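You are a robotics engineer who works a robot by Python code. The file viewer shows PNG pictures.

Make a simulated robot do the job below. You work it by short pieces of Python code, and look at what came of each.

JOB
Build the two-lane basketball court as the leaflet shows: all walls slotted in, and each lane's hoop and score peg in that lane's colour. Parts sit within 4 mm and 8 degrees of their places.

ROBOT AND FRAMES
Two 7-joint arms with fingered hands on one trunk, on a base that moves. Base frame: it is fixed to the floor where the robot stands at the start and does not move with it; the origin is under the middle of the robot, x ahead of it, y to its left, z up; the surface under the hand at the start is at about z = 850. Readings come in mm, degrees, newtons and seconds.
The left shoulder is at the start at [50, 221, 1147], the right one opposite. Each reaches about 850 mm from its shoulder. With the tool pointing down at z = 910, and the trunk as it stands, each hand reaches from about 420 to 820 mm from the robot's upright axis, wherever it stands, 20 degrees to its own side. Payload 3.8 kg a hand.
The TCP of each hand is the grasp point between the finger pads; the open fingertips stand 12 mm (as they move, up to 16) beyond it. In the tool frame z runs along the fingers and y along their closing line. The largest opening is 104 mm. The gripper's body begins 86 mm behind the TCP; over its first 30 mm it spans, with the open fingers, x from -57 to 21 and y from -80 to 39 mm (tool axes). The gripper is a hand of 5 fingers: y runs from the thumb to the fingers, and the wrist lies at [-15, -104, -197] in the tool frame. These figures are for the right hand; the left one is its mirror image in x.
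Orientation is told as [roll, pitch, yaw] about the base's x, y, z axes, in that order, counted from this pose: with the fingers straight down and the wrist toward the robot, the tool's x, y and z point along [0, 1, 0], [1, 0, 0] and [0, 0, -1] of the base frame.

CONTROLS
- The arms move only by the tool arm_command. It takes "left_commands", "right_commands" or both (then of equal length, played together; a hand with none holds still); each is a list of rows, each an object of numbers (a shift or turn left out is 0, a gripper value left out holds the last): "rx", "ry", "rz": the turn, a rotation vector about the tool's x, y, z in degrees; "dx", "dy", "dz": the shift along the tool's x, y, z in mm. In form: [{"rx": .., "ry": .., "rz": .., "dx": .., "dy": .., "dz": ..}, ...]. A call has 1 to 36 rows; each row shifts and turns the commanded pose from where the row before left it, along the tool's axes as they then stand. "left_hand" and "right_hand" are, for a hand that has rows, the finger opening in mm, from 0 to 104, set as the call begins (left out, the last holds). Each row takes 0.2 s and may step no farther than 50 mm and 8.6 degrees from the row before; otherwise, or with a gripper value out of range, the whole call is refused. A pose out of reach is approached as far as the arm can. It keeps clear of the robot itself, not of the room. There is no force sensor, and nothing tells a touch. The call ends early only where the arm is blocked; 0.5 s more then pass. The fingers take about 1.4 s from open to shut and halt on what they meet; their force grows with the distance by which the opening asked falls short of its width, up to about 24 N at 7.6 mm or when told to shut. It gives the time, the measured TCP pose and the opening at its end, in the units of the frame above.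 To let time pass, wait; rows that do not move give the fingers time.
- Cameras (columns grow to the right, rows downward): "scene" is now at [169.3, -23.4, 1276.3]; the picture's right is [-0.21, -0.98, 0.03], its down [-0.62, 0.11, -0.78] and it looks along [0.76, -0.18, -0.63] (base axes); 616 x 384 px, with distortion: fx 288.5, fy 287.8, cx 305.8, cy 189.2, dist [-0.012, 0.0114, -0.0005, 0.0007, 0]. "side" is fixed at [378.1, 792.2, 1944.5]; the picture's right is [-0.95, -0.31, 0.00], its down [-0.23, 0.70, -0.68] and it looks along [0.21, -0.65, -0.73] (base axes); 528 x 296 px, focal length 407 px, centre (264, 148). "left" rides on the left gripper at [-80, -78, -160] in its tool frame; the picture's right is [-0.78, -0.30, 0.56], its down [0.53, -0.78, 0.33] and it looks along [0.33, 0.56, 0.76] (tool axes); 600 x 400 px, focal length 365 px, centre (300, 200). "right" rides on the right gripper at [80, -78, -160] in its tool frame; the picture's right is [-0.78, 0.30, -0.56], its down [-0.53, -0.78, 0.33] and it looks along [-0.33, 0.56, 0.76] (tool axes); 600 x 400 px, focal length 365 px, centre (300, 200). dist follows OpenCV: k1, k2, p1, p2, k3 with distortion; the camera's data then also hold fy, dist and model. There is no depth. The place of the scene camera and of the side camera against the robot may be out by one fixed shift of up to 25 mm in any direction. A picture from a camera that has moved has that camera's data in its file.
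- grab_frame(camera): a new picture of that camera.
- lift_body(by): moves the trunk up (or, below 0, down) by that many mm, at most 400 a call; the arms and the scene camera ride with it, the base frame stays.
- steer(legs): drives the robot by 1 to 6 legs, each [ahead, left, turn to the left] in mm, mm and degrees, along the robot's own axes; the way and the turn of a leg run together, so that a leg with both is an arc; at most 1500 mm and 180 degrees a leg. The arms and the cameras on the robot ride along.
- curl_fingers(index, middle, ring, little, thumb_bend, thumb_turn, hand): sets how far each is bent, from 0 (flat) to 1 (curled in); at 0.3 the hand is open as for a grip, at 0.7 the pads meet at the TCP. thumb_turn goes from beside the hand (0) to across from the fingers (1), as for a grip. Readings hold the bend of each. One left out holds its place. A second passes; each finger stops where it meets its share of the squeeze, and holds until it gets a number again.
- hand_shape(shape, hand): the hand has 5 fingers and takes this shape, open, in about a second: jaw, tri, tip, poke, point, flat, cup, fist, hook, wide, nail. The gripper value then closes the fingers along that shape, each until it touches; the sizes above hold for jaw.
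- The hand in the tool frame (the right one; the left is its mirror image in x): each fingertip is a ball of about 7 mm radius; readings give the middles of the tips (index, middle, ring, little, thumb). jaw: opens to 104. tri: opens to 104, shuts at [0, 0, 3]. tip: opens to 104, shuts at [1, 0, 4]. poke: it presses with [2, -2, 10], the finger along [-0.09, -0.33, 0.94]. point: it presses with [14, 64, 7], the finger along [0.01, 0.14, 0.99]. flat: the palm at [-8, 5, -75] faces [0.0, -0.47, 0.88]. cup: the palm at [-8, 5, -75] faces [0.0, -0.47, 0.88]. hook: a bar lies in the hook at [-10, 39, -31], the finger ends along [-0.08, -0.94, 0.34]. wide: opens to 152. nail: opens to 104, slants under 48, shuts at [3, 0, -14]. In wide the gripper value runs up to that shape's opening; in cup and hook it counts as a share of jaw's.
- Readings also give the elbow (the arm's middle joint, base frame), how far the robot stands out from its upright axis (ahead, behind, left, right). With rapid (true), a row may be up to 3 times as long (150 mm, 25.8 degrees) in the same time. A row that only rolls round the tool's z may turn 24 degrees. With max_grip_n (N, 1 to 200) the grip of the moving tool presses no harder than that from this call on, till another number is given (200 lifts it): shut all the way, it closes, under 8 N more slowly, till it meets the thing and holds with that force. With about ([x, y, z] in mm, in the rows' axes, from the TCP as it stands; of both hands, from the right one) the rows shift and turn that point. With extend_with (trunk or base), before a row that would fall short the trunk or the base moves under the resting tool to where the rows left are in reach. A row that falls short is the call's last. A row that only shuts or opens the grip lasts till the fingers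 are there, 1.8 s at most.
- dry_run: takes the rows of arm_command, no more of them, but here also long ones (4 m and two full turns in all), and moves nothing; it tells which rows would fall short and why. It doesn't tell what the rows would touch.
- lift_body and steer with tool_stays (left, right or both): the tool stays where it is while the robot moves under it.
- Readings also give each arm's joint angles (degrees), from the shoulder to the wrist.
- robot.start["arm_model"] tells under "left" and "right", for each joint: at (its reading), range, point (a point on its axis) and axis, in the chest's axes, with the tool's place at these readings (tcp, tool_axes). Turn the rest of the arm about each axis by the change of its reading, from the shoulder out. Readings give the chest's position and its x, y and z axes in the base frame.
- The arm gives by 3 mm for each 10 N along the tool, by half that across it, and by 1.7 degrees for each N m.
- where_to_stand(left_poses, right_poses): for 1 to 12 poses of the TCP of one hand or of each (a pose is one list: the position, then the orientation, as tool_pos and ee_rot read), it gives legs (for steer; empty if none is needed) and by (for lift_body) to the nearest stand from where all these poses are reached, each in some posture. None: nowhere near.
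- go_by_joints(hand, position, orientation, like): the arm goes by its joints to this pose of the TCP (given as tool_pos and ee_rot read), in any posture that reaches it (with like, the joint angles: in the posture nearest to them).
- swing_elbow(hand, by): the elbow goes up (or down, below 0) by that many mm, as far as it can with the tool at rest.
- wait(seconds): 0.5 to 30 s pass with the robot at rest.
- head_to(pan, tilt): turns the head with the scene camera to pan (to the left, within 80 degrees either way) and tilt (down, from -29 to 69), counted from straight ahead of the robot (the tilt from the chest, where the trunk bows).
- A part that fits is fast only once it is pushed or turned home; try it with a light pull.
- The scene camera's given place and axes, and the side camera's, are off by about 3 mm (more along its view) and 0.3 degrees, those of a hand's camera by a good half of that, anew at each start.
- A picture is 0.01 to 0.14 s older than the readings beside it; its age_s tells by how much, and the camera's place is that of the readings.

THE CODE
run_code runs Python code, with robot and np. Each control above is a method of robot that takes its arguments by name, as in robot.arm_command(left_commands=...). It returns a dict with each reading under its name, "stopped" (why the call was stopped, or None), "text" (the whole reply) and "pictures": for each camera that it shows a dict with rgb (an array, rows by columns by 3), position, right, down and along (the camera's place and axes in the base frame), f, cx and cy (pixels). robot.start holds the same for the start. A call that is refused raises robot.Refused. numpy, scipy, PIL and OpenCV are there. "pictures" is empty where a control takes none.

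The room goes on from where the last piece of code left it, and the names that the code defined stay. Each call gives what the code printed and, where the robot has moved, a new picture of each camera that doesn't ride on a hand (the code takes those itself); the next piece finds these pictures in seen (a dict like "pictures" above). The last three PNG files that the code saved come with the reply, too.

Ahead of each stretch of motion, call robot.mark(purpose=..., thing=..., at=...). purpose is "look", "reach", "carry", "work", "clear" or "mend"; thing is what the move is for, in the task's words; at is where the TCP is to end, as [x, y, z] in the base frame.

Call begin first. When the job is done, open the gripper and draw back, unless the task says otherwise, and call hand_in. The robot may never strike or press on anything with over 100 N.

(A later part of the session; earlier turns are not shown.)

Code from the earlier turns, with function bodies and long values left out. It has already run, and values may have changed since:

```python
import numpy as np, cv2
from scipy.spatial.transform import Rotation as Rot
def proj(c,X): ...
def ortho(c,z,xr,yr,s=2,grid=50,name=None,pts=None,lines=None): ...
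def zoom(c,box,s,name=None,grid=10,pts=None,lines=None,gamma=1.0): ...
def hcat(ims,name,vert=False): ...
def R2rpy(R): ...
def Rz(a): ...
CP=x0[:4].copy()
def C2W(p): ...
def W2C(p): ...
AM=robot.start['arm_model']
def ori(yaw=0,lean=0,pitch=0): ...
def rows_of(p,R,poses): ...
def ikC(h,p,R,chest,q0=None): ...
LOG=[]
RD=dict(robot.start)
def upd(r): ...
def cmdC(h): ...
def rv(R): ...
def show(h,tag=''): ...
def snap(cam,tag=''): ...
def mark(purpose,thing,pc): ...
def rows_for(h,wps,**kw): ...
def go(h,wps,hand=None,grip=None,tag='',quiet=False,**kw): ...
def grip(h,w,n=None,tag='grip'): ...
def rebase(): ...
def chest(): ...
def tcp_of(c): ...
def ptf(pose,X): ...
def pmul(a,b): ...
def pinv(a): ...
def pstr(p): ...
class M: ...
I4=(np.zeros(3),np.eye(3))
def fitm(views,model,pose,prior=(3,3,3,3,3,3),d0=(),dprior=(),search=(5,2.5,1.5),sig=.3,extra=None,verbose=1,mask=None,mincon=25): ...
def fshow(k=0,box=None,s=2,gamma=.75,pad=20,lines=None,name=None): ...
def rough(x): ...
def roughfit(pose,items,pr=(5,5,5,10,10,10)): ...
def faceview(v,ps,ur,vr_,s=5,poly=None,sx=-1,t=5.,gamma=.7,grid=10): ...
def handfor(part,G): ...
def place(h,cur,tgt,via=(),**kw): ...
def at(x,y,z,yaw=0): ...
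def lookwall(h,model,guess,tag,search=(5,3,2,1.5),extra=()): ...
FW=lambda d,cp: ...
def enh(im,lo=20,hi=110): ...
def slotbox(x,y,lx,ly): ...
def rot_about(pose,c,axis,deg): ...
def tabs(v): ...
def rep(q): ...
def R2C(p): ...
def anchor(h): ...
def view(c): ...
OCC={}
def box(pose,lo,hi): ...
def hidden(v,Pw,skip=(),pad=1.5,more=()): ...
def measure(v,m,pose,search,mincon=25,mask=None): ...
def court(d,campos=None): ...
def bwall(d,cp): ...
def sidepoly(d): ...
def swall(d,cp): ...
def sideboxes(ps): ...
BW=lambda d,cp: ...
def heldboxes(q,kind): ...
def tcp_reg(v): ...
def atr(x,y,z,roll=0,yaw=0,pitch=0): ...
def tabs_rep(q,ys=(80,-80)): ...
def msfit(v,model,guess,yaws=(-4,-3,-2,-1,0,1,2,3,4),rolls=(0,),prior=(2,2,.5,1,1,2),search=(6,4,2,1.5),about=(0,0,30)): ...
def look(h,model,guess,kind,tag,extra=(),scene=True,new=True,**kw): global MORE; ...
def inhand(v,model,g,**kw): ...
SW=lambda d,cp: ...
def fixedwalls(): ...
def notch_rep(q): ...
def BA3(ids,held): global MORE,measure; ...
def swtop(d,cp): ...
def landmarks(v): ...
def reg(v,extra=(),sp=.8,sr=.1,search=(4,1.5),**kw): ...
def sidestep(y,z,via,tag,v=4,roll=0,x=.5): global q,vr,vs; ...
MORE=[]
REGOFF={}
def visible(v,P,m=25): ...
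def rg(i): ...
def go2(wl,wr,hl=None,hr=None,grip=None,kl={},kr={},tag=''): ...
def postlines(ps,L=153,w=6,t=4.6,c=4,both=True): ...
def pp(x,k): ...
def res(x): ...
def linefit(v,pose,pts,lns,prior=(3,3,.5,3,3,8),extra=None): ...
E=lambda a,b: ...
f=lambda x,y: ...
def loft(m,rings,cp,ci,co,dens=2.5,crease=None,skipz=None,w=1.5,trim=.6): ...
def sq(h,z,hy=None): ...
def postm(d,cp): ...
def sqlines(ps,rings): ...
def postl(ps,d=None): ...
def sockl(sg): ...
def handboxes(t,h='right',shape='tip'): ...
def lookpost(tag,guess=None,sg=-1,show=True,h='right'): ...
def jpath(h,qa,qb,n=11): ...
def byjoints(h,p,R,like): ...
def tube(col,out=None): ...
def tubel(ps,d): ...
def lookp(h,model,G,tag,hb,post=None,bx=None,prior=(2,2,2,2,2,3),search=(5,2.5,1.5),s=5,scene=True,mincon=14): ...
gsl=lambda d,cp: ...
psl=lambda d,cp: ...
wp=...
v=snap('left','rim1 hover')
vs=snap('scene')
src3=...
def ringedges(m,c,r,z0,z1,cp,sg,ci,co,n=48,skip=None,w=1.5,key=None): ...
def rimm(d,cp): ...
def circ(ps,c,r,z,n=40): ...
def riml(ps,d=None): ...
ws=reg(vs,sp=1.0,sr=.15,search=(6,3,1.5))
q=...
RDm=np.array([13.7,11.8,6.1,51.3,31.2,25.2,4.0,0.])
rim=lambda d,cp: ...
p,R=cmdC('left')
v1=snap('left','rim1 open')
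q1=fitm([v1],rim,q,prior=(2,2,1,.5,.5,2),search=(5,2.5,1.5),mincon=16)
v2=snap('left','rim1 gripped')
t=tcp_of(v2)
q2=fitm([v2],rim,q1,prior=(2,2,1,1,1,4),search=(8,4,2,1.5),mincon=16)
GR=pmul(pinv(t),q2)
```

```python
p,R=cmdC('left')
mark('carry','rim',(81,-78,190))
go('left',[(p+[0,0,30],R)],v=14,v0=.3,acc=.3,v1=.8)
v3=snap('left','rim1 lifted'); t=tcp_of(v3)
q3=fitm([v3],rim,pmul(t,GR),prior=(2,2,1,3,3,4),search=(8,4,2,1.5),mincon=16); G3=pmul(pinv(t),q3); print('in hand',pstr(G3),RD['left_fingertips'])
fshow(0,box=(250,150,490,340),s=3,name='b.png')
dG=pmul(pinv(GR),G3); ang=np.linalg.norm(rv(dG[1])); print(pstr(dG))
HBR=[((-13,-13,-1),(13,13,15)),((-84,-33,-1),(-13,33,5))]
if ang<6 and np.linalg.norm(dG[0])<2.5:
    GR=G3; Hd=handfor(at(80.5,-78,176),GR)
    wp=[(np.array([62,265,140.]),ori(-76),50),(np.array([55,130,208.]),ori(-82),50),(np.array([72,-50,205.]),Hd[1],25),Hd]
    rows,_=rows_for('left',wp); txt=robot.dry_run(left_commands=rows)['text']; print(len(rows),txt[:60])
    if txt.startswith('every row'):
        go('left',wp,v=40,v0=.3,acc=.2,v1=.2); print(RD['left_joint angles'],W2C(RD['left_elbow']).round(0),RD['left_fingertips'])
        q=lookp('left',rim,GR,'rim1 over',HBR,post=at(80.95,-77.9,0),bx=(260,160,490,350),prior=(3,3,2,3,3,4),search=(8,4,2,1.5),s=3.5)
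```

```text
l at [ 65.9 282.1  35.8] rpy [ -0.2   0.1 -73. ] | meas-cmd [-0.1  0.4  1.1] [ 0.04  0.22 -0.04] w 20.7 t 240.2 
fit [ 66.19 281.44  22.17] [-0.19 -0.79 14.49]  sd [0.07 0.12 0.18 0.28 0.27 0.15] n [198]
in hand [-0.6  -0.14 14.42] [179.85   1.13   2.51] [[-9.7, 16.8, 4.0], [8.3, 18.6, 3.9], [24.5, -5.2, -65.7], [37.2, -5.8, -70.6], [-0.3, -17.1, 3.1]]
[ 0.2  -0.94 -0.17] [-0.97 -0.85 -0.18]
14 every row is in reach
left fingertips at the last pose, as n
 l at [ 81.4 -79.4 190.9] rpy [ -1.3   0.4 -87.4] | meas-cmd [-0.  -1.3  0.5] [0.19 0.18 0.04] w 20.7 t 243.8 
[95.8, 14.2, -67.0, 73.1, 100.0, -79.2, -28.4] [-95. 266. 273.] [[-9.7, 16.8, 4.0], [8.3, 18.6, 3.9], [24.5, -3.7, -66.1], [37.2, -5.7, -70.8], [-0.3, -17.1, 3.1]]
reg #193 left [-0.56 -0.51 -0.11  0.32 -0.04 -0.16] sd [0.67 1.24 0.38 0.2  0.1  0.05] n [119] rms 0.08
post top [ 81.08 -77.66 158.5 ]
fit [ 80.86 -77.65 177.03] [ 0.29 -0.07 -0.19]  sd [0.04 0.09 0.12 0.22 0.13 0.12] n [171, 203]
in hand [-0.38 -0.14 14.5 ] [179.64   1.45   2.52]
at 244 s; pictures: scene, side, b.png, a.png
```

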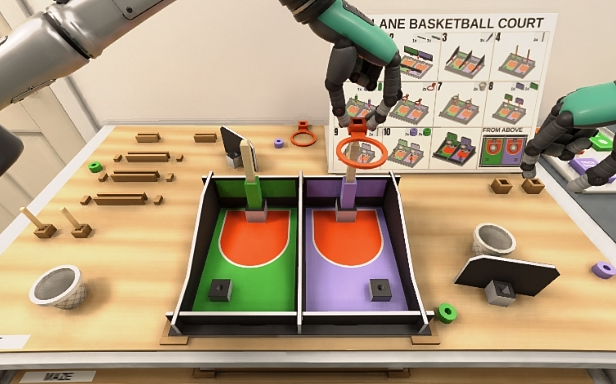

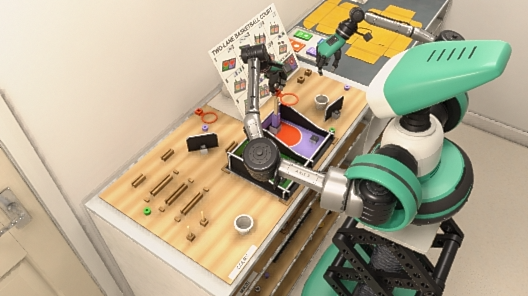

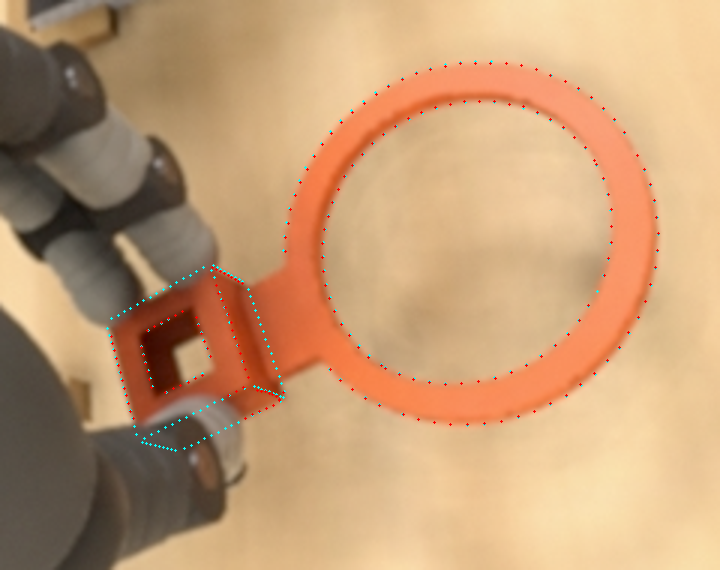

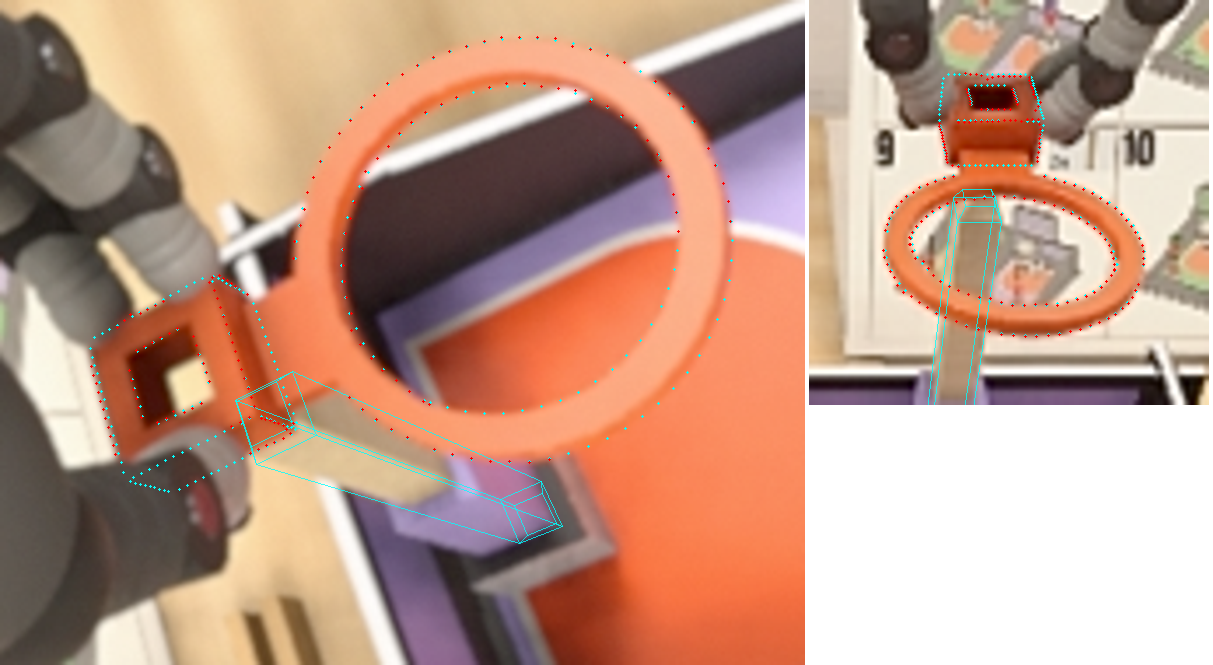

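```python
GR=lookp.G; top=ptf(lookp.post,(0,0,158.5)); print(pstr(lookp.post))
BXR=(260,160,490,350)
place('left',q,at(top[0],top[1],161.5,.3),v=10)
q=lookp('left',rim,GR,'rim1 near',HBR,bx=BXR,s=3.5); GR=lookp.G
if np.linalg.norm((q[0]-top)[:2])<1.8 and q[0][2]>159:
    mark('work','rim',(81,-78,100))
    place('left',q,at(top[0],top[1],150,.3),via=[at(top[0],top[1],160,.3)],v=6,blend=1,v0=.4,v1=.8)
    q=lookp('left',rim,GR,'rim1 on',HBR,bx=BXR,s=3.5,search=(8,4,2,1.5))
    dG=pmul(pinv(GR),lookp.G); print('shift in hand',pstr(dG))
    if np.linalg.norm(dG[0])<1.5 and np.linalg.norm(rv(dG[1]))<4:
        place('left',q,at(81,-77.9,86.5,0),v=14,v0=.4,acc=.2,v1=.25)
        q=lookp('left',rim,lookp.G,'rim1 low',HBR,bx=BXR,s=3.5,search=(8,4,2,1.5))
```

```text
[ 80.96 -77.88  -0.  ] [-0.08  0.04 -0.2 ]
 l at [ 81.1 -79.6 176.6] rpy [ -1.3  -0.2 -87. ] | meas-cmd [-0.5 -1.5  1.7] [-0.12  0.08 -0.04] w 20.3 t 244.8 
reg #195 left [-1.   -0.15  0.67  0.29 -0.01 -0.09] sd [0.61 1.06 0.35 0.18 0.1  0.05] n [113] rms 0.08
fit [ 81.07 -77.3  161.55] [-1.36 -0.7   2.68]  sd [0.04 0.09 0.12 0.23 0.15 0.12] n [170, 194]
in hand [-0.4  -0.32 14.85] [178.52   1.97   0.19]
 l at [ 81.8 -79.1 163. ] rpy [ -1.9   1.5 -89.3] | meas-cmd [ 0.  -0.3 -0.3] [0.22 0.   0.04] w 20.3 t 245.9 
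reg #197 left [-0.57 -0.11  0.31  0.5   0.   -0.07] sd [0.56 1.07 0.38 0.18 0.09 0.05] n [113] rms 0.06
fit [ 81.91 -77.66 150.2 ] [ 1.11 -0.3  -0.31]  sd [0.04 0.09 0.14 0.25 0.14 0.13] n [166, 183]
in hand [-0.27 -0.49 14.56] [179.23   2.32   0.85]
shift in hand [0.14 0.16 0.29] [ 0.68 -0.34 -0.66]
 l at [ 81.5 -78.8 101.9] rpy [ -2.    0.5 -89.4] | meas-cmd [ 0.6 -0.   2.3] [ 0.33 -0.21 -0.36] w 20.1 t 247.8 
reg #199 left [-0.68  0.18  0.45  0.2  -0.   -0.08] sd [0.44 0.92 0.45 0.2  0.09 0.04] n [101] rms 0.11
fit [ 81.18 -77.01  87.12] [-0.91  0.48 -2.2 ]  sd [0.06 0.12 0.25 0.29 0.27 0.17] n [100, 141]
in hand [ 0.03 -0.11 14.15] [178.61   1.63   2.78]
at 248 s; pictures: scene, side, a.png
```

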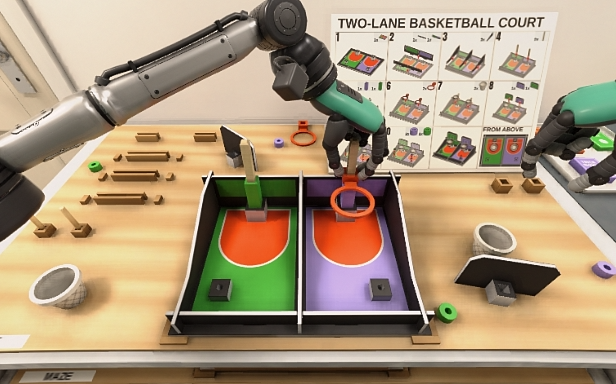

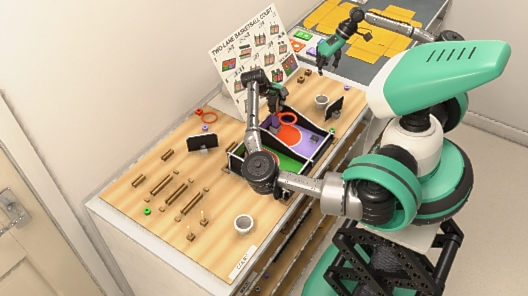

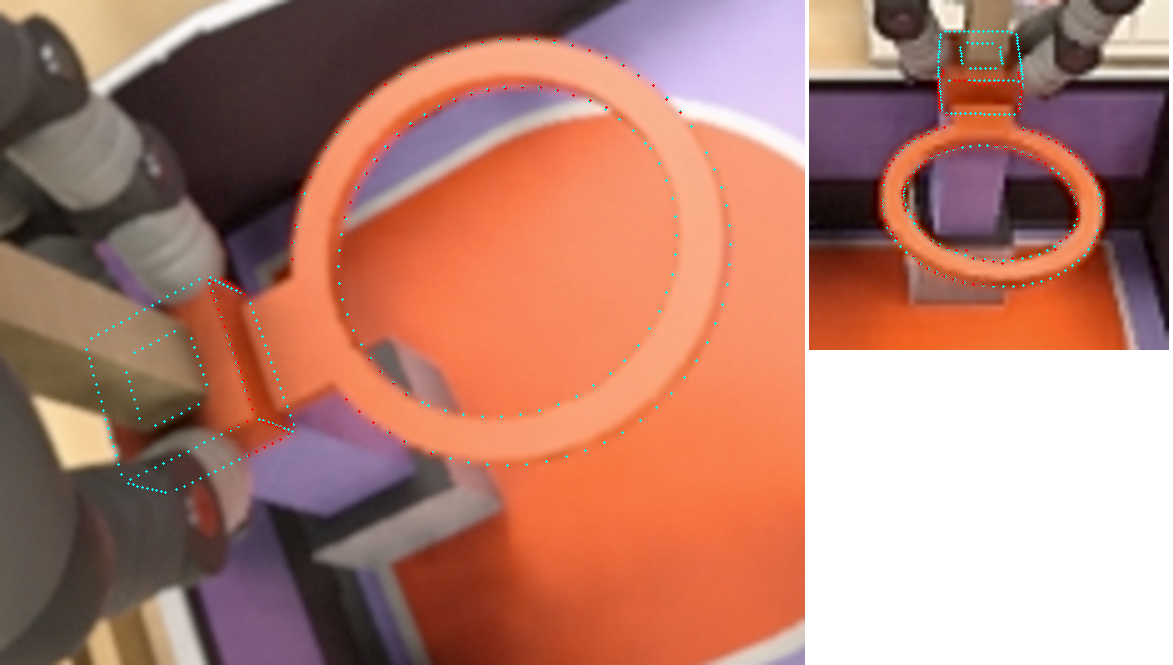

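```python
place('left',q,at(81,-77.9,85.3,0),v=4,v0=.6,v1=.6)
q=lookp('left',rim,lookp.G,'rim1 seated',HBR,bx=BXR,s=3.5,search=(8,4,2,1.5))
if abs(rv(q[1])[2])<1.6:
    mark('clear','rim',(81,-78,100))
    grip('left',42)
    G_=lookp.G; q=lookp('left',rim,G_,'rim1 released',HBR,bx=BXR,s=3.5,search=(8,4,2,1.5),prior=(2,2,2,4,4,4))
```

```text
l at [ 80.  -79.6  99.6] rpy [ -1.7   1.  -86.9] | meas-cmd [-0.7  0.2  1.8] [-0.05  0.02 -0.06] w 20.1 t 248.8 
reg #201 left [-0.87  0.81  0.04  0.1  -0.04 -0.03] sd [0.51 1.04 0.49 0.22 0.11 0.04] n [92] rms 0.12
fit [ 80.52 -78.43  86.44] [-0.69  0.2  -0.58]  sd [0.06 0.16 0.27 0.29 0.3  0.21] n [98, 128]
in hand [ 0.28  0.03 14.21] [178.36   1.64   3.57]
grip l at [ 79.7 -80.8  98.4] rpy [ -1.8   1.  -86.9] | meas-cmd [-1.  -1.   0.6] [-0.06  0.12 -0.06] w 40.1 t 250.4 
   tips [[-9.5, 28.2, 3.6], [9.1, 28.3, 4.0], [24.7, -7.3, -55.1], [37.5, -8.1, -63.1], [-0.3, -29.3, 3.5]] [0.54, 0.54, 0.95, 0.97, 0.56, 1.0]
reg #203 left [-1.19  1.52 -0.32  0.05  0.08 -0.13] sd [0.71 0.64 0.35 0.14 0.15 0.05] n [90] rms 0.12
fit [ 80.29 -78.57  87.23] [-0.98 -2.75  0.08]  sd [0.06 0.13 0.28 0.28 0.29 0.17] n [111, 124]
in hand [-0.15 -0.38 12.11] [178.12   4.62   2.77]
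at 250 s; pictures: scene, side, a.png
```

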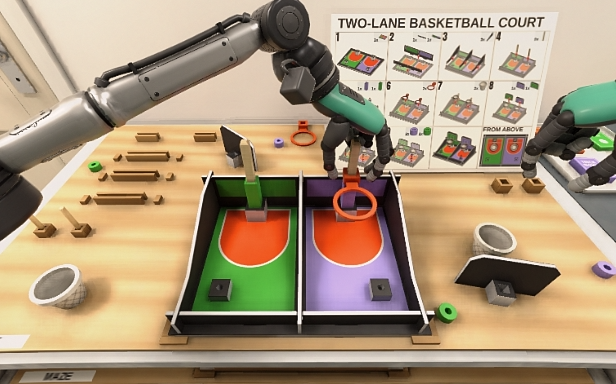

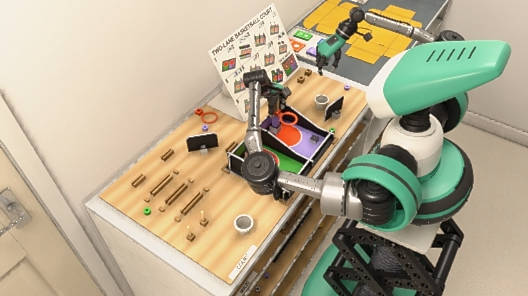

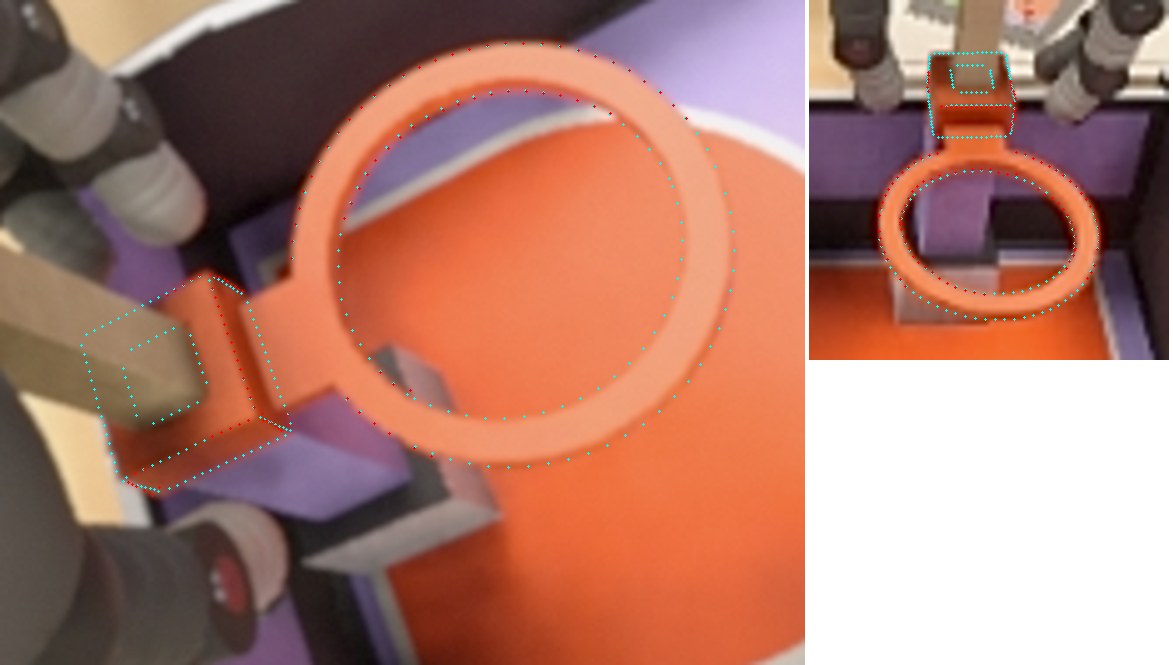

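```python
OCC['prim']=(len(LOG)-2,[box(q,lo,hi) for lo,hi in HBR]); MORE[:]=[]
RO=dict(REGOFF)
REGOFF['left']=np.array([0,.5,0,0,0,0]); 
V=[reg(view(i),sp=1.3,sr=.12,search=(6,3,1.5)) for i in(141,157,169,180)]+[reg(view(164),sp=1.0,sr=.15,search=(6,3,1.5))]
r2=fitm(V,rim,at(386.5,-1.7,-9.5,0),prior=(4,4,1,.3,.3,5),search=(6,3,1.5),mincon=16)
hcat([hcat([fshow(k,s=4,pad=8) for k in range(4)],None),ortho(V[0],-9.5,(140,460),(-120,200),2.2,50)],'a.png',True)
print(RD['trunk travel left (down, up)'],RD['stands out'],chest()[0],RD['chest axes'])
```

```text
reg #141 right [-1.07 -0.37 -0.05 -0.01  0.05 -0.04] sd [0.96 0.67 0.37 0.1  0.14 0.05] n [126] rms 0.09
reg #157 right [-1.2  -0.66  0.88 -0.21  0.03 -0.04] sd [0.91 1.07 0.57 0.16 0.13 0.05] n [98] rms 0.10
reg #169 left [ 0.07 -0.27  0.89 -0.08 -0.02  0.03] sd [0.71 0.93 0.48 0.13 0.1  0.05] n [123] rms 0.12
reg #180 left [-0.14  0.02 -0.21  0.01 -0.   -0.09] sd [0.69 0.59 0.39 0.08 0.1  0.05] n [110] rms 0.07
reg #164 scene [ 2.47  2.89 -0.2   0.01 -0.07  0.05] sd [0.82 0.82 0.56 0.09 0.11 0.07] n [248] rms 0.22
fit [387.17  -1.44  -9.95] [-0.24 -0.31  1.19]  sd [0.13 0.06 0.13 0.19 0.1  0.08] n [227, 243, 221, 150, 196]
[-225.0, 231.0] [584.0, 377.0, 351.0, 573.0] [-426.27    1.91  281.6 ] [[0.9539, -0.2651, -0.1407], [0.2678, 0.9635, 0.0001], [0.1355, -0.0378, 0.99]]
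at 250 s; pictures: a.png
```

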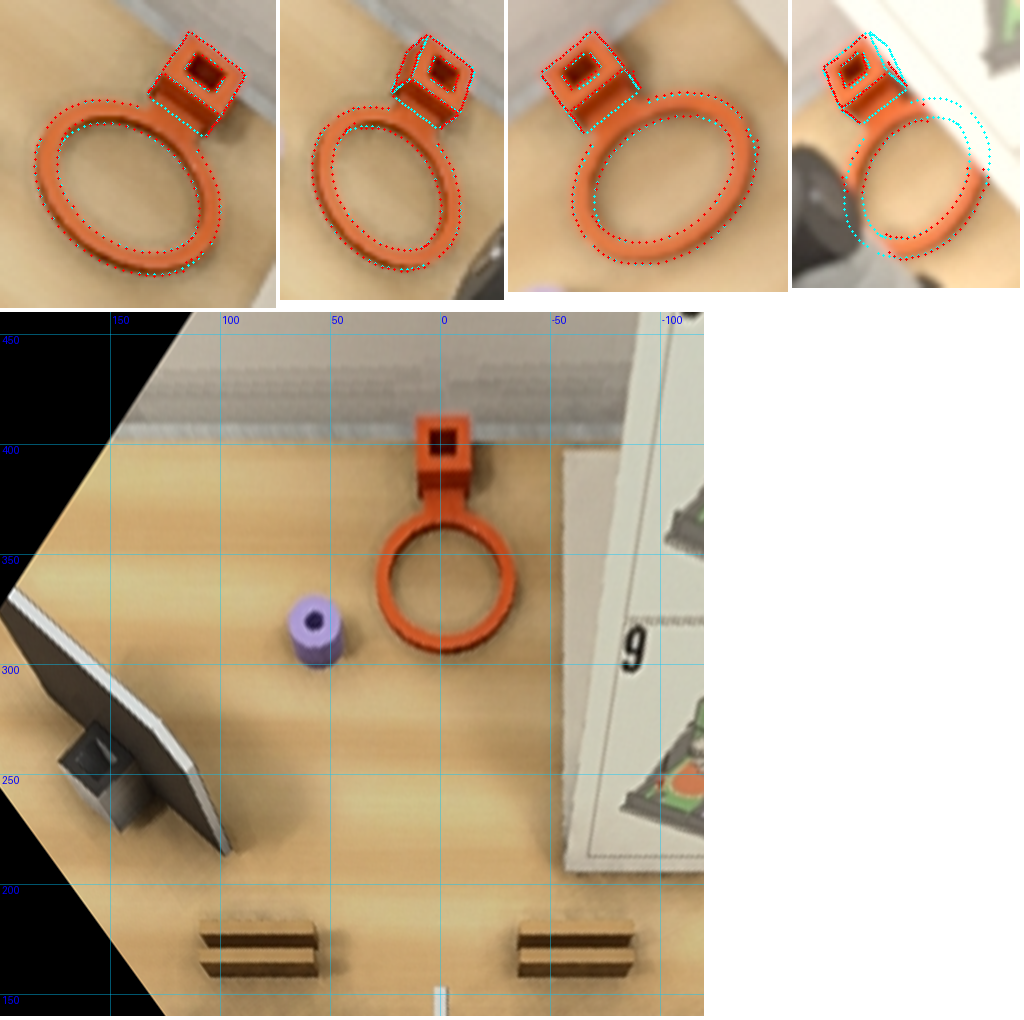

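```python
S=set()
for c in LOG:
    rd=c['rd']; x,y,a=rd['robot x, y, heading']; cp=Rz(a).T@(np.array(rd['chest position'])-[x,y,0]); ax=Rz(a).T@np.array(rd['chest axes']).T
    k=(round(cp[2]/6),)
    if k not in S: S.add(k); print(c['id'],cp.round(1),'pitch',np.degrees(np.arcsin(-ax[2,0])).round(1),rd['trunk travel left (down, up)'],rd['stands out'])
def pose6(p,R): return [float(x) for x in np.r_[C2W(np.array(p,float)),R2rpy(Rz(CP[3])@R)]]
print(ori(-90,20).round(2),ori(-90,0,20).round(2))
for lean in(0,15,30,45,-15,-30,-45):
    r=robot.where_to_stand(left_poses=[pose6((387,-1,2),ori(-90,lean))]); print(lean,r['text'].split('\n')[0][:260])
```

```text
0 [   9.6    1.9 1152.1] pitch 8.1 [-225.0, 231.0] [669.0, 319.0, 329.0, 553.0]
[[ 0.94  0.    0.34]
 [ 0.   -1.    0.  ]
 [ 0.34  0.   -0.94]] [[ 1.    0.   -0.  ]
 [ 0.   -0.94  0.34]
 [ 0.   -0.34 -0.94]]
0 legs: None
15 legs: [[0.0, 0.0, -30.0]]
30 legs: [[0.0, 0.0, -30.0]]
45 legs: [[0.0, 0.0, -30.0]]
-15 legs: None
-30 legs: None
-45 legs: None
at 250 s; pictures: scene, side
```

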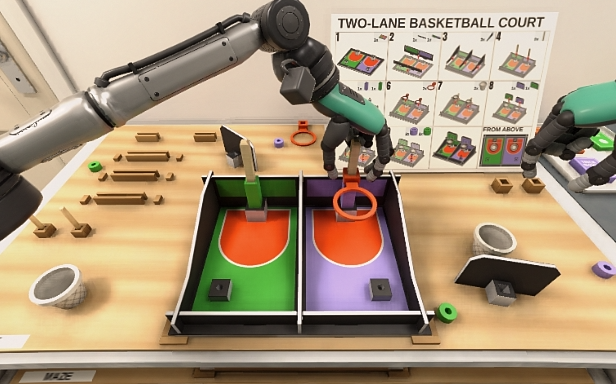

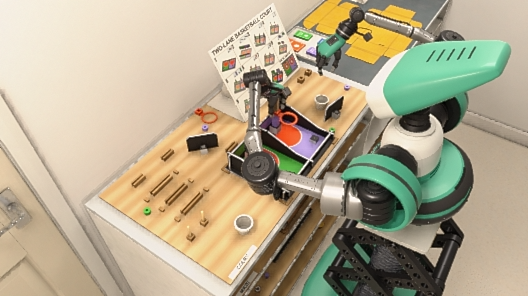

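```python
for lean in(15,30,45):
    r=robot.where_to_stand(left_poses=[pose6((387,-1,2),ori(-90,lean))]); print(lean,r['text'][:200].replace('\n',' | '))
p,R=cmdC('left')
for lean in(20,30,40,50,60):
    rows=rows_of(p,R,[(p+[0,0,100],R),(np.array([387,-1,2.]),ori(-90,lean))])
    print(lean,robot.dry_run(left_commands=rows)['text'].split('\n')[0][:420])
```

```text
15 legs: [[0.0, 0.0, -30.0]] | by: -200.0
30 legs: [[0.0, 0.0, -30.0]] | by: -200.0
45 legs: [[0.0, 0.0, -30.0]] | by: -200.0
20 left hand would fall short: row 2 (row 2: the arm is stretched; short by 186.0 mm and 11.0 degrees; no clear posture reaches the last pose from here; it does with the base 100.0 mm ahead and 0.0 to the left and the trunk moved by -150.0; with extend_with the robot looks for a place from which the rows are in reach)
30 left hand would fall short: row 2 (row 2: the arm is stretched; short by 149.0 mm and 13.0 degrees; no clear posture reaches the last pose from here; it does with the base 100.0 mm ahead and 0.0 to the left and the trunk moved by -150.0; with extend_with the robot looks for a place from which the rows are in reach)
40 left hand would fall short: row 2 (row 2: the arm is stretched; short by 105.0 mm and 11.0 degrees; the last pose is in reach with the trunk moved by -150.0 mm; with extend_with the robot looks for a place from which the rows are in reach)
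50 left hand would fall short: row 2 (row 2: the arm is stretched; short by 61.0 mm and 8.0 degrees; the last pose is in reach with the trunk moved by -200.0 mm; with extend_with the robot looks for a place from which the rows are in reach)
60 left hand would fall short: row 2 (row 2: the arm is stretched; short by 30.0 mm and 5.0 degrees; the last pose is in reach with the trunk moved by -150.0 mm; with extend_with the robot looks for a place from which the rows are in reach)
at 250 s; pictures: scene, side
```

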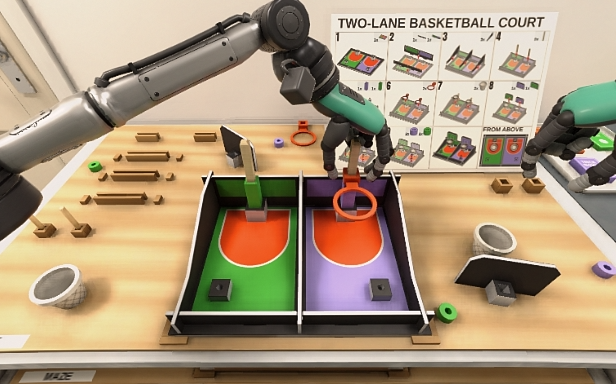

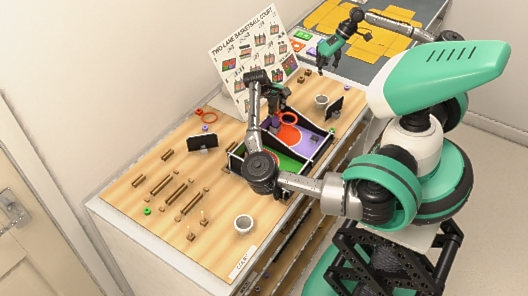

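```python
def camframe(i):
    c=view(i); return (c['position'],np.array([c['right'],c['down'],c['along']]).T)
def boxl(ps,lo,hi): return sqlines(ps,[[(lo[0],lo[1],z),(hi[0],lo[1],z),(hi[0],hi[1],z),(lo[0],hi[1],z)] for z in(lo[2],hi[2])])
ims=[]
for il,is_ in((175,176),(184,185),(203,204)):
    cf=camframe(il); vv=reg(view(is_),sp=1.0,sr=.15,search=(6,3,1.5),verbose=False); u=proj(vv,cf[0])[0]
    ims.append(zoom(vv,(u[0]-40,max(0,u[1]-40),u[0]+40,u[1]+40),4,None,0,gamma=.7,lines=boxl(cf,(-14,-14,-26),(14,14,0)),pts=[cf[0]]))
hcat([hcat(ims,None),zoom(view(188),(90,0,260,170),4,None,0,gamma=1.3)],'a.png',True)
```

```text
at 250 s; pictures: a.png
```

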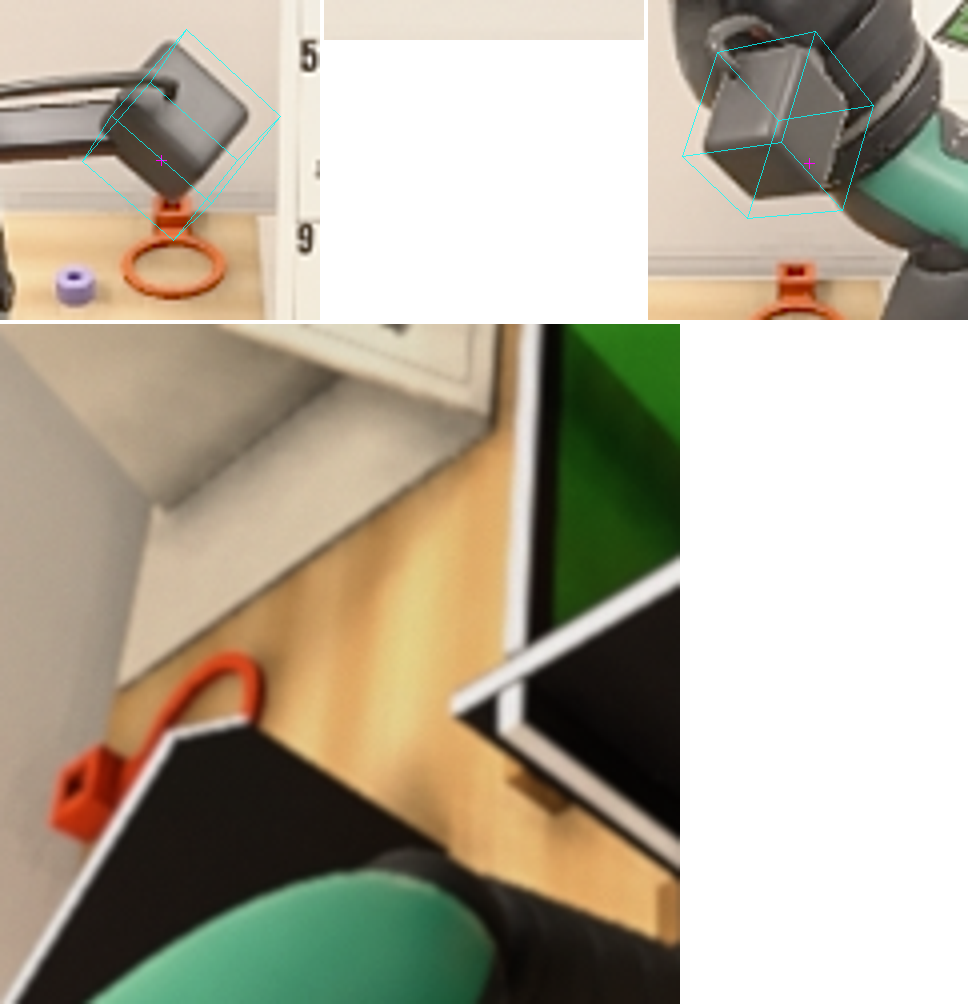

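```python
p,R=cmdC('left')
wp=[(p+[0,0,88],R,12),(np.array([160,0,196.]),ori(-87,12),50),(np.array([290,30,155.]),ori(-87,38))]
rows,_=rows_for('left',wp); txt=robot.dry_run(left_commands=rows)['text']; print(len(rows),txt[:200])
if txt.startswith('every row'):
    mark('reach','far rim',(387,-1,2))
    go('left',wp,v=40,v0=.25,acc=.25,v1=.2)
    r=upd(robot.hand_shape(shape='tip',hand='left')); print(r['stopped'],RD['left_fingertips'])
    print(RD['left_joint angles'],W2C(RD['left_elbow']).round(0),RD['stands out'])
    v=snap('left','rim2 ready'); vd=snap('side')
    hcat([zoom(v,(0,0,600,400),1.5,None,0,gamma=.9),zoom(vd,(180,30,528,296),2.6,None,0,gamma=.7)],'a.png',True)
```

```text
11 every row is in reach
left fingertips at the last pose, as now bent (base frame): [[899.0, -234.0, 1018.0], [913.0, -237.0, 1029.0], [897.0, -198.0, 1085.0], [902.0, -198.0, 1099.0], [918.0, -180.0, 1
 l at [288.6  29.4 155.4] rpy [ 37.9   0.  -87.2] | meas-cmd [-1.4 -0.6  0.4] [-0.01  0.1  -0.24] w 40.1 t 253.2 
None [[-0.1, 55.9, 2.9], [8.9, -3.6, -44.0], [24.7, -7.3, -55.1], [37.8, -8.0, -61.6], [0.3, -58.9, 2.1]]
[91.0, 19.1, -66.9, 58.0, 85.0, -53.9, -67.4] [-102.  293.  252.] [749.0, 377.0, 369.0, 573.0]
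at 255 s; pictures: scene, side, a.png
```

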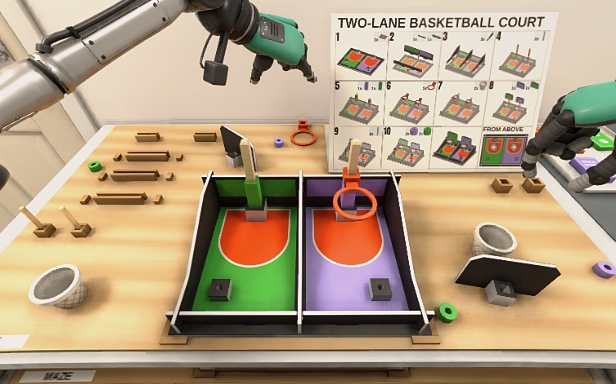

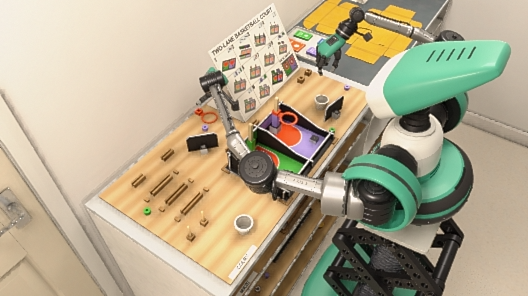

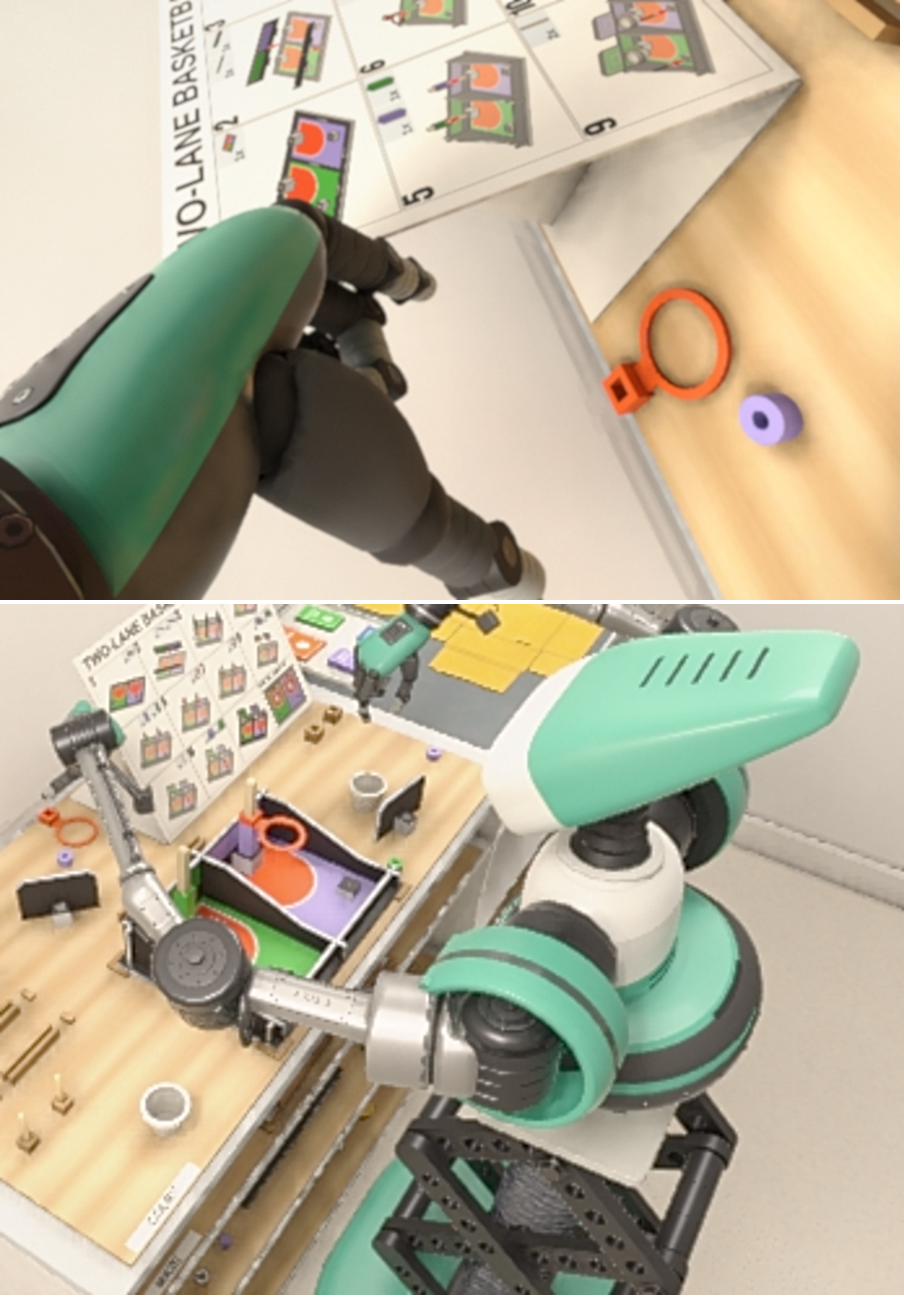

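```python
def trunk(by,**kw):
    r=upd(robot.lift_body(by=float(by),**kw)); pc,Rc=chest()
    print(r['stopped'],'chest',pc.round(1),'pitch',np.degrees(np.arcsin(-Rc[2,0])).round(1),RD['trunk travel left (down, up)'],'elbows',W2C(RD['left_elbow']).round(0),W2C(RD['right_elbow']).round(0),RD['left_joint angles'],RD['right_joint angles'])
    show('left'); show('right'); return r
trunk(-80,tool_stays='both')
vd=snap('side'); zoom(vd,(180,30,528,296),2.6,'a.png',0,gamma=.7)
```

```text
None chest [-394.3    1.1  193. ] pitch 14.6 [-145.0, 311.0] elbows [-75. 304. 202.] [-309. -508.  195.] [105.1, 21.7, -64.8, 64.5, 85.3, -62.3, -59.8] [97.7, 85.6, -55.0, 107.6, 119.5, -85.8, -31.6]
 l at [290.1  28.7 157.5] rpy [ 38.   -0.1 -87.2] | meas-cmd [ 0.1 -1.3  2.5] [-0.1  -0.01 -0.24] w 94.7 t 259.4 
 r at [   8.8 -320.4  149.8] rpy [ 0.   0.  59.7] | meas-cmd [-1.2 -0.4 -0.2] [ 0.    0.   -0.34] w 34.5 t 259.4
at 260 s; pictures: scene, side, a.png
```

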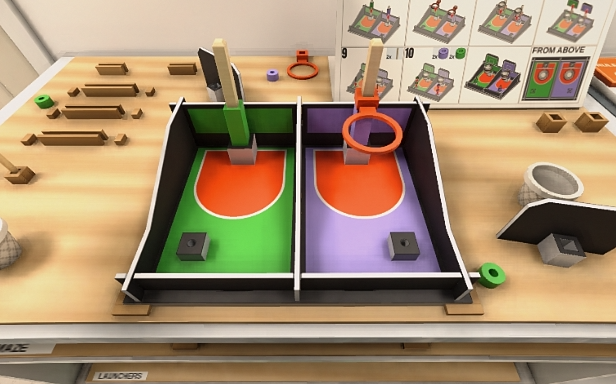

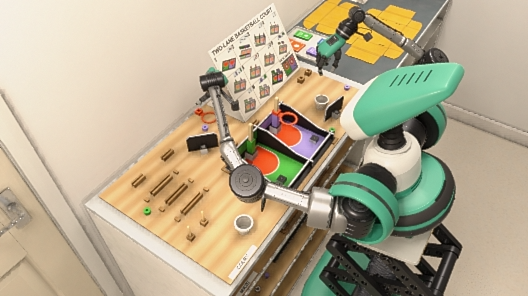

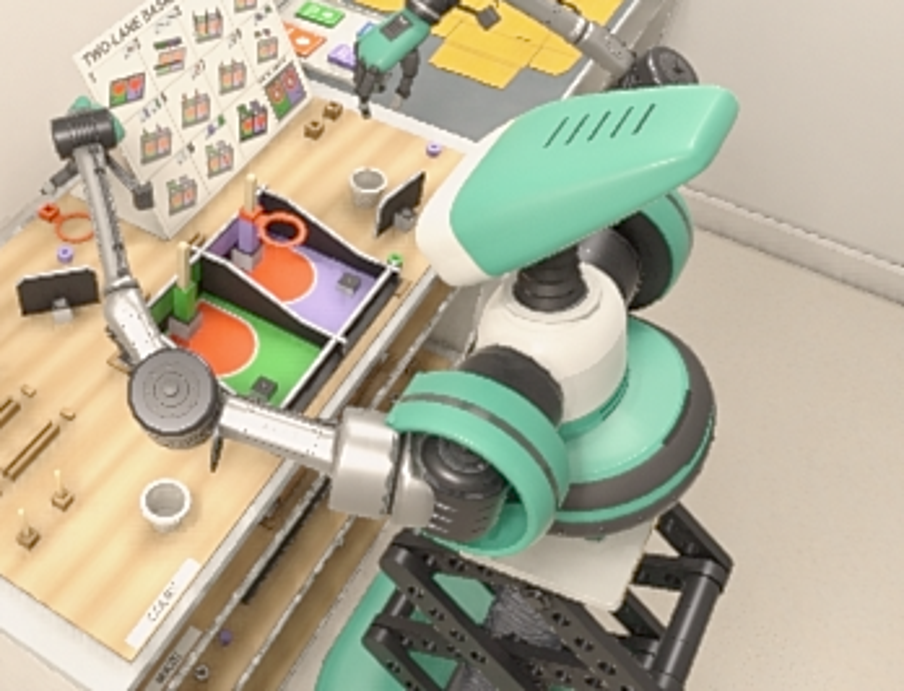

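```python
trunk(-55,tool_stays='both')
rebase(); anchor('left'); anchor('right')
src4='''
def seg_pts(a,b,n): return np.array(a,float)+np.linspace(0,1,n)[:,None]*(np.array(b,float)-np.array(a,float))
def spheres(h,p,R,elbow,sh=None,shape='tip',op=40):
    s=1 if h=='right' else -1; S=[]
    T=lambda x,y,z:p+R@np.array([s*x,y,z])
    y=op/2+7
    for a,b,r in(((0,-y,3),(0,-y-14,-22),8),((0,-y-14,-22),(3,-48,-58),11),((3,-48,-58),(-5,-55,-95),20),((1,y,4),(4,y+12,-22),8),((4,y+12,-22),(10,max(y+10,36),-60),10),((10,30,-70),(-45,25,-75),14),((-9,15,-32),(-42,18,-42),10),((-15,-20,-110),(-15,-70,-165),36)):
        S+=[('hand',q,r) for q in seg_pts(T(*a),T(*b),5)]
    S.append(('cam',T(85,-86,-171),19)); S+=[('bracket',q,9) for q in seg_pts(T(80,-88,-171),T(15,-90,-175),4)]
    w=T(-15,-104,-197); S.append(('wrist',w,50))
    for k,q in enumerate(seg_pts(elbow,w,14)): S.append(('fore',q,55 if k==0 else 42 if k<6 else 33))
    if sh is not None: S+=[('upper',q,45) for q in seg_pts(sh,elbow,8)]
    return S
def clear(S,obs):
    out={}
    for nm,bs in obs.items():
        best=(1e9,'')
        for ps,lo,hi in bs:
            for k,c,r in S:
                a=(c-ps[0])@ps[1]; d=np.linalg.norm(np.maximum(0,np.maximum(lo-a,a-hi)))-r
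                if d<best[0]: best=(d,k)
        out[nm]=best
    return ' '.join('%s:%d(%s)'%(k,v[0],v[1]) for k,v in sorted(out.items(),key=lambda kv:kv[1][0])[:6])
'''
open('libD.py','a').write(src4); exec(src4)
BB1=at(249,138,-9.5,-42.2)
OBS={k:v[1] for k,v in OCC.items() if k in('bw','s1','s2','s3','ppost','gpost','prim')}
OBS['bb1']=[box(BB1,(-2.5,-55,0),(2.5,55,62)),box(BB1,(-2.5,-44,0),(2.5,44,74)),box(BB1,(-28,-13,0),(0,13,27))]
OBS['leaf']=[box((np.array([203-5.7,-269,-9.5]),Rot.from_euler('y',31,degrees=True).as_matrix()),(0,-213,0),(4,213,310))]
OBS['wall']=[box(I4,(436,-900,-100),(500,900,900))]; OBS['bead']=[box(at(309,56,-9.5),(-11,-11,0),(11,11,14))]; OBS['net1']=[box(at(-68,330,-9.5),(-29,-29,0),(29,29,44))]
pc,Rc=chest(); sh=pc+Rc@np.array(AM['left']['point'][1]); print('shoulder',sh)
p,R=cmdC('left')
for yaw,lean in((-88.8,38),(-88.8,42),(-85,38),(-85,41),(-85,44),(-82,38),(-82,42)):
    Rg=ori(yaw,lean); pg=np.array([386,-1.4,2.]); q_,e_,pts=ikC('left',pg,Rg,chest(),RD['left_joint angles'])
    txt=robot.dry_run(left_commands=rows_for('left',[(pg+[-15,3,40],Rg),(pg,Rg)])[0])['text'].split('\n')[0]
    print(yaw,lean,txt[:90],'|',q_.round(0),round(e_,1),pts[3].round(0)); print('    ',clear(spheres('left',pg,Rg,pts[3],sh),OBS))
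```

```text
None chest [-369.9    2.6  132.2] pitch 19.8 [-90.0, 366.0] elbows [-52. 305. 161.] [-272. -505.  134.] [115.2, 21.2, -61.1, 65.7, 85.2, -69.2, -56.5] [106.8, 81.7, -46.7, 104.7, 121.0, -96.3, -25.1]
 l at [289.7  28.8 157. ] rpy [ 38.   -0.1 -87.2] | meas-cmd [-0.3 -1.2  2. ] [-0.1  -0.01 -0.24] w 94.7 t 263.8 
 r at [   8.7 -319.2  149.4] rpy [ 0.   0.  59.7] | meas-cmd [-1.3  0.8 -0.6] [ 0.    0.   -0.34] w 34.5 t 263.8 
anchor l at [289.7  28.8 157. ] rpy [ 38.   -0.1 -87.2] | meas-cmd [-0.2 -0.8  1.1] [-0.11 -0.07 -0.18] w 94.7 t 263.8 
anchor r at [   8.7 -319.2  149.4] rpy [ 0.   0.  59.7] | meas-cmd [-0.   0.3 -0. ] [-0.01  0.02 -0.33] w 34.5 t 263.8 
shoulder [-332.27  223.81  119.02]
-88.8 38 every row is in reach | [109.  -2. -60.  21.  89. -55. -89.] 0.1 [-41. 188. 129.]
     bb1:12(cam) s3:26(fore) gpost:27(fore) bead:29(hand) wall:32(hand) bw:35(fore)
-88.8 42 every row is in reach | [105.   5. -62.  35.  86. -51. -83.] 0.0 [-39. 221. 108.]
     bb1:6(cam) s3:17(fore) bw:22(fore) bead:25(hand) wall:36(hand) gpost:46(fore)
-85 38 every row is in reach | [107.   1. -63.  28.  85. -53. -79.] 0.0 [-40. 202. 120.]
     s3:22(fore) bb1:22(cam) bead:27(hand) bw:31(fore) wall:31(hand) gpost:32(fore)
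-85 41 every row is in reach | [105.   5. -64.  36.  83. -50. -75.] 0.0 [-39. 222. 109.]
     bb1:17(cam) s3:18(fore) bw:23(fore) bead:24(hand) wall:34(hand) gpost:41(fore)
-85 44 every row is in reach | [104.   8. -65.  43.  80. -48. -73.] 0.0 [-40. 236. 100.]
     s3:14(fore) bb1:14(cam) bw:19(fore) bead:22(hand) net1:37(fore) wall:37(hand)
-82 38 every row is in reach | [107.   2. -64.  32.  82. -52. -73.] 0.0 [-39. 208. 118.]
     s3:21(fore) bead:26(hand) bw:30(fore) bb1:30(cam) wall:30(hand) gpost:34(fore)
-82 42 every row is in reach | [105.   7. -66.  41.  79. -48. -68.] 0.0 [-39. 230. 106.]
     s3:16(fore) bw:22(fore) bead:23(hand) bb1:25(cam) wall:34(hand) gpost:40(fore)
at 271 s; pictures: scene, side
```

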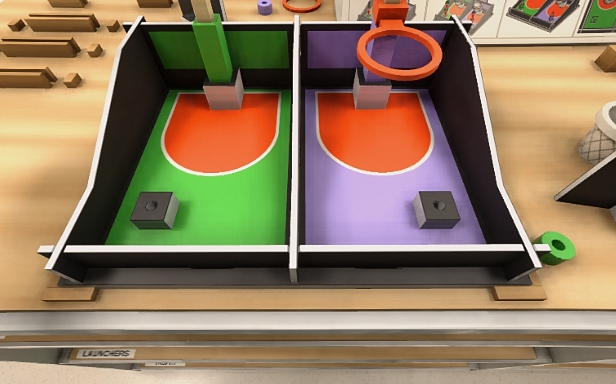

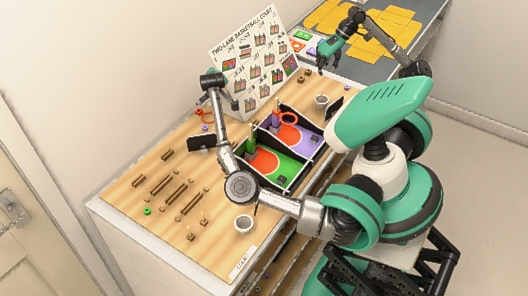

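```python
vlow=snap('scene','low trunk')
Rg=ori(-87,38.5); pg=np.array([386,-1.4,2.])
wp=[(np.array([345,10,85.]),Rg,30),(pg+[-10,1,38],Rg)]
q_=RD['left_joint angles']
for p_,R_ in rows_for('left',wp+[(pg,Rg)],v=25)[1]:
    q_,e_,pts=ikC('left',p_,R_,chest(),q_); print(p_.round(0),pts[3].round(0),clear(spheres('left',p_,R_,pts[3],sh),OBS))
go('left',[(np.array([345,10,80.]),Rg)],hand=44,v=26,v1=.5)
el=W2C(RD['left_elbow']); print(el.round(0),RD['left_joint angles'],clear(spheres('left',*cmdC('left'),el,sh),OBS))
```

```text
[294.  28. 151.] [-52. 301. 158.] leaf:38(hand) gpost:63(cam) net1:68(fore) bb1:111(hand) s3:120(upper) wall:123(hand)
[302.  25. 140.] [-50. 296. 155.] leaf:32(hand) gpost:56(cam) net1:65(fore) bb1:107(hand) s3:115(fore) wall:115(hand)
[314.  21. 125.] [-47. 288. 149.] leaf:27(hand) gpost:50(cam) net1:60(fore) bb1:101(hand) s3:103(fore) wall:103(hand)
[328.  16. 107.] [-45. 277. 144.] leaf:22(hand) gpost:50(cam) net1:56(fore) wall:90(hand) s3:90(fore) bead:92(hand)
[341.  12.  90.] [-42. 265. 139.] leaf:19(hand) net1:55(fore) gpost:57(cam) wall:77(hand) s3:77(fore) bead:78(hand)
[354.   7.  72.] [-40. 250. 135.] leaf:22(hand) net1:57(fore) gpost:61(fore) wall:64(hand) s3:65(fore) bead:66(hand)
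[366.   3.  54.] [-39. 234. 131.] leaf:34(hand) gpost:51(fore) s3:52(fore) wall:52(hand) bw:59(fore) bead:59(hand)
[376.   0.  34.] [-39. 219. 128.] s3:39(fore) bb1:42(cam) wall:42(hand) leaf:42(hand) gpost:44(fore) bw:47(fore)
[382.  -1.  17.] [-39. 208. 124.] bb1:27(cam) s3:30(fore) wall:36(hand) bw:38(fore) gpost:38(fore) bead:39(hand)
[385.  -1.   6.] [-39. 203. 121.] bb1:19(cam) s3:24(fore) bead:31(hand) bw:32(fore) wall:33(hand) gpost:35(fore)
[386.  -1.   2.] [-40. 200. 120.] bb1:17(cam) s3:22(fore) bead:28(hand) bw:30(fore) wall:32(hand) gpost:33(fore)
 l at [345.1  10.3  80.4] rpy [ 38.1  -0.2 -87.2] | meas-cmd [0.1 0.3 0.4] [-0.22  0.39 -0.24] w 42.8 t 275.8 
[-40. 259. 134.] [109.8, 12.6, -61.8, 50.6, 83.1, -61.5, -66.8] leaf:20(hand) net1:52(fore) gpost:60(cam) bead:69(hand) s3:70(fore) wall:73(hand)
at 276 s; pictures: scene, side
```

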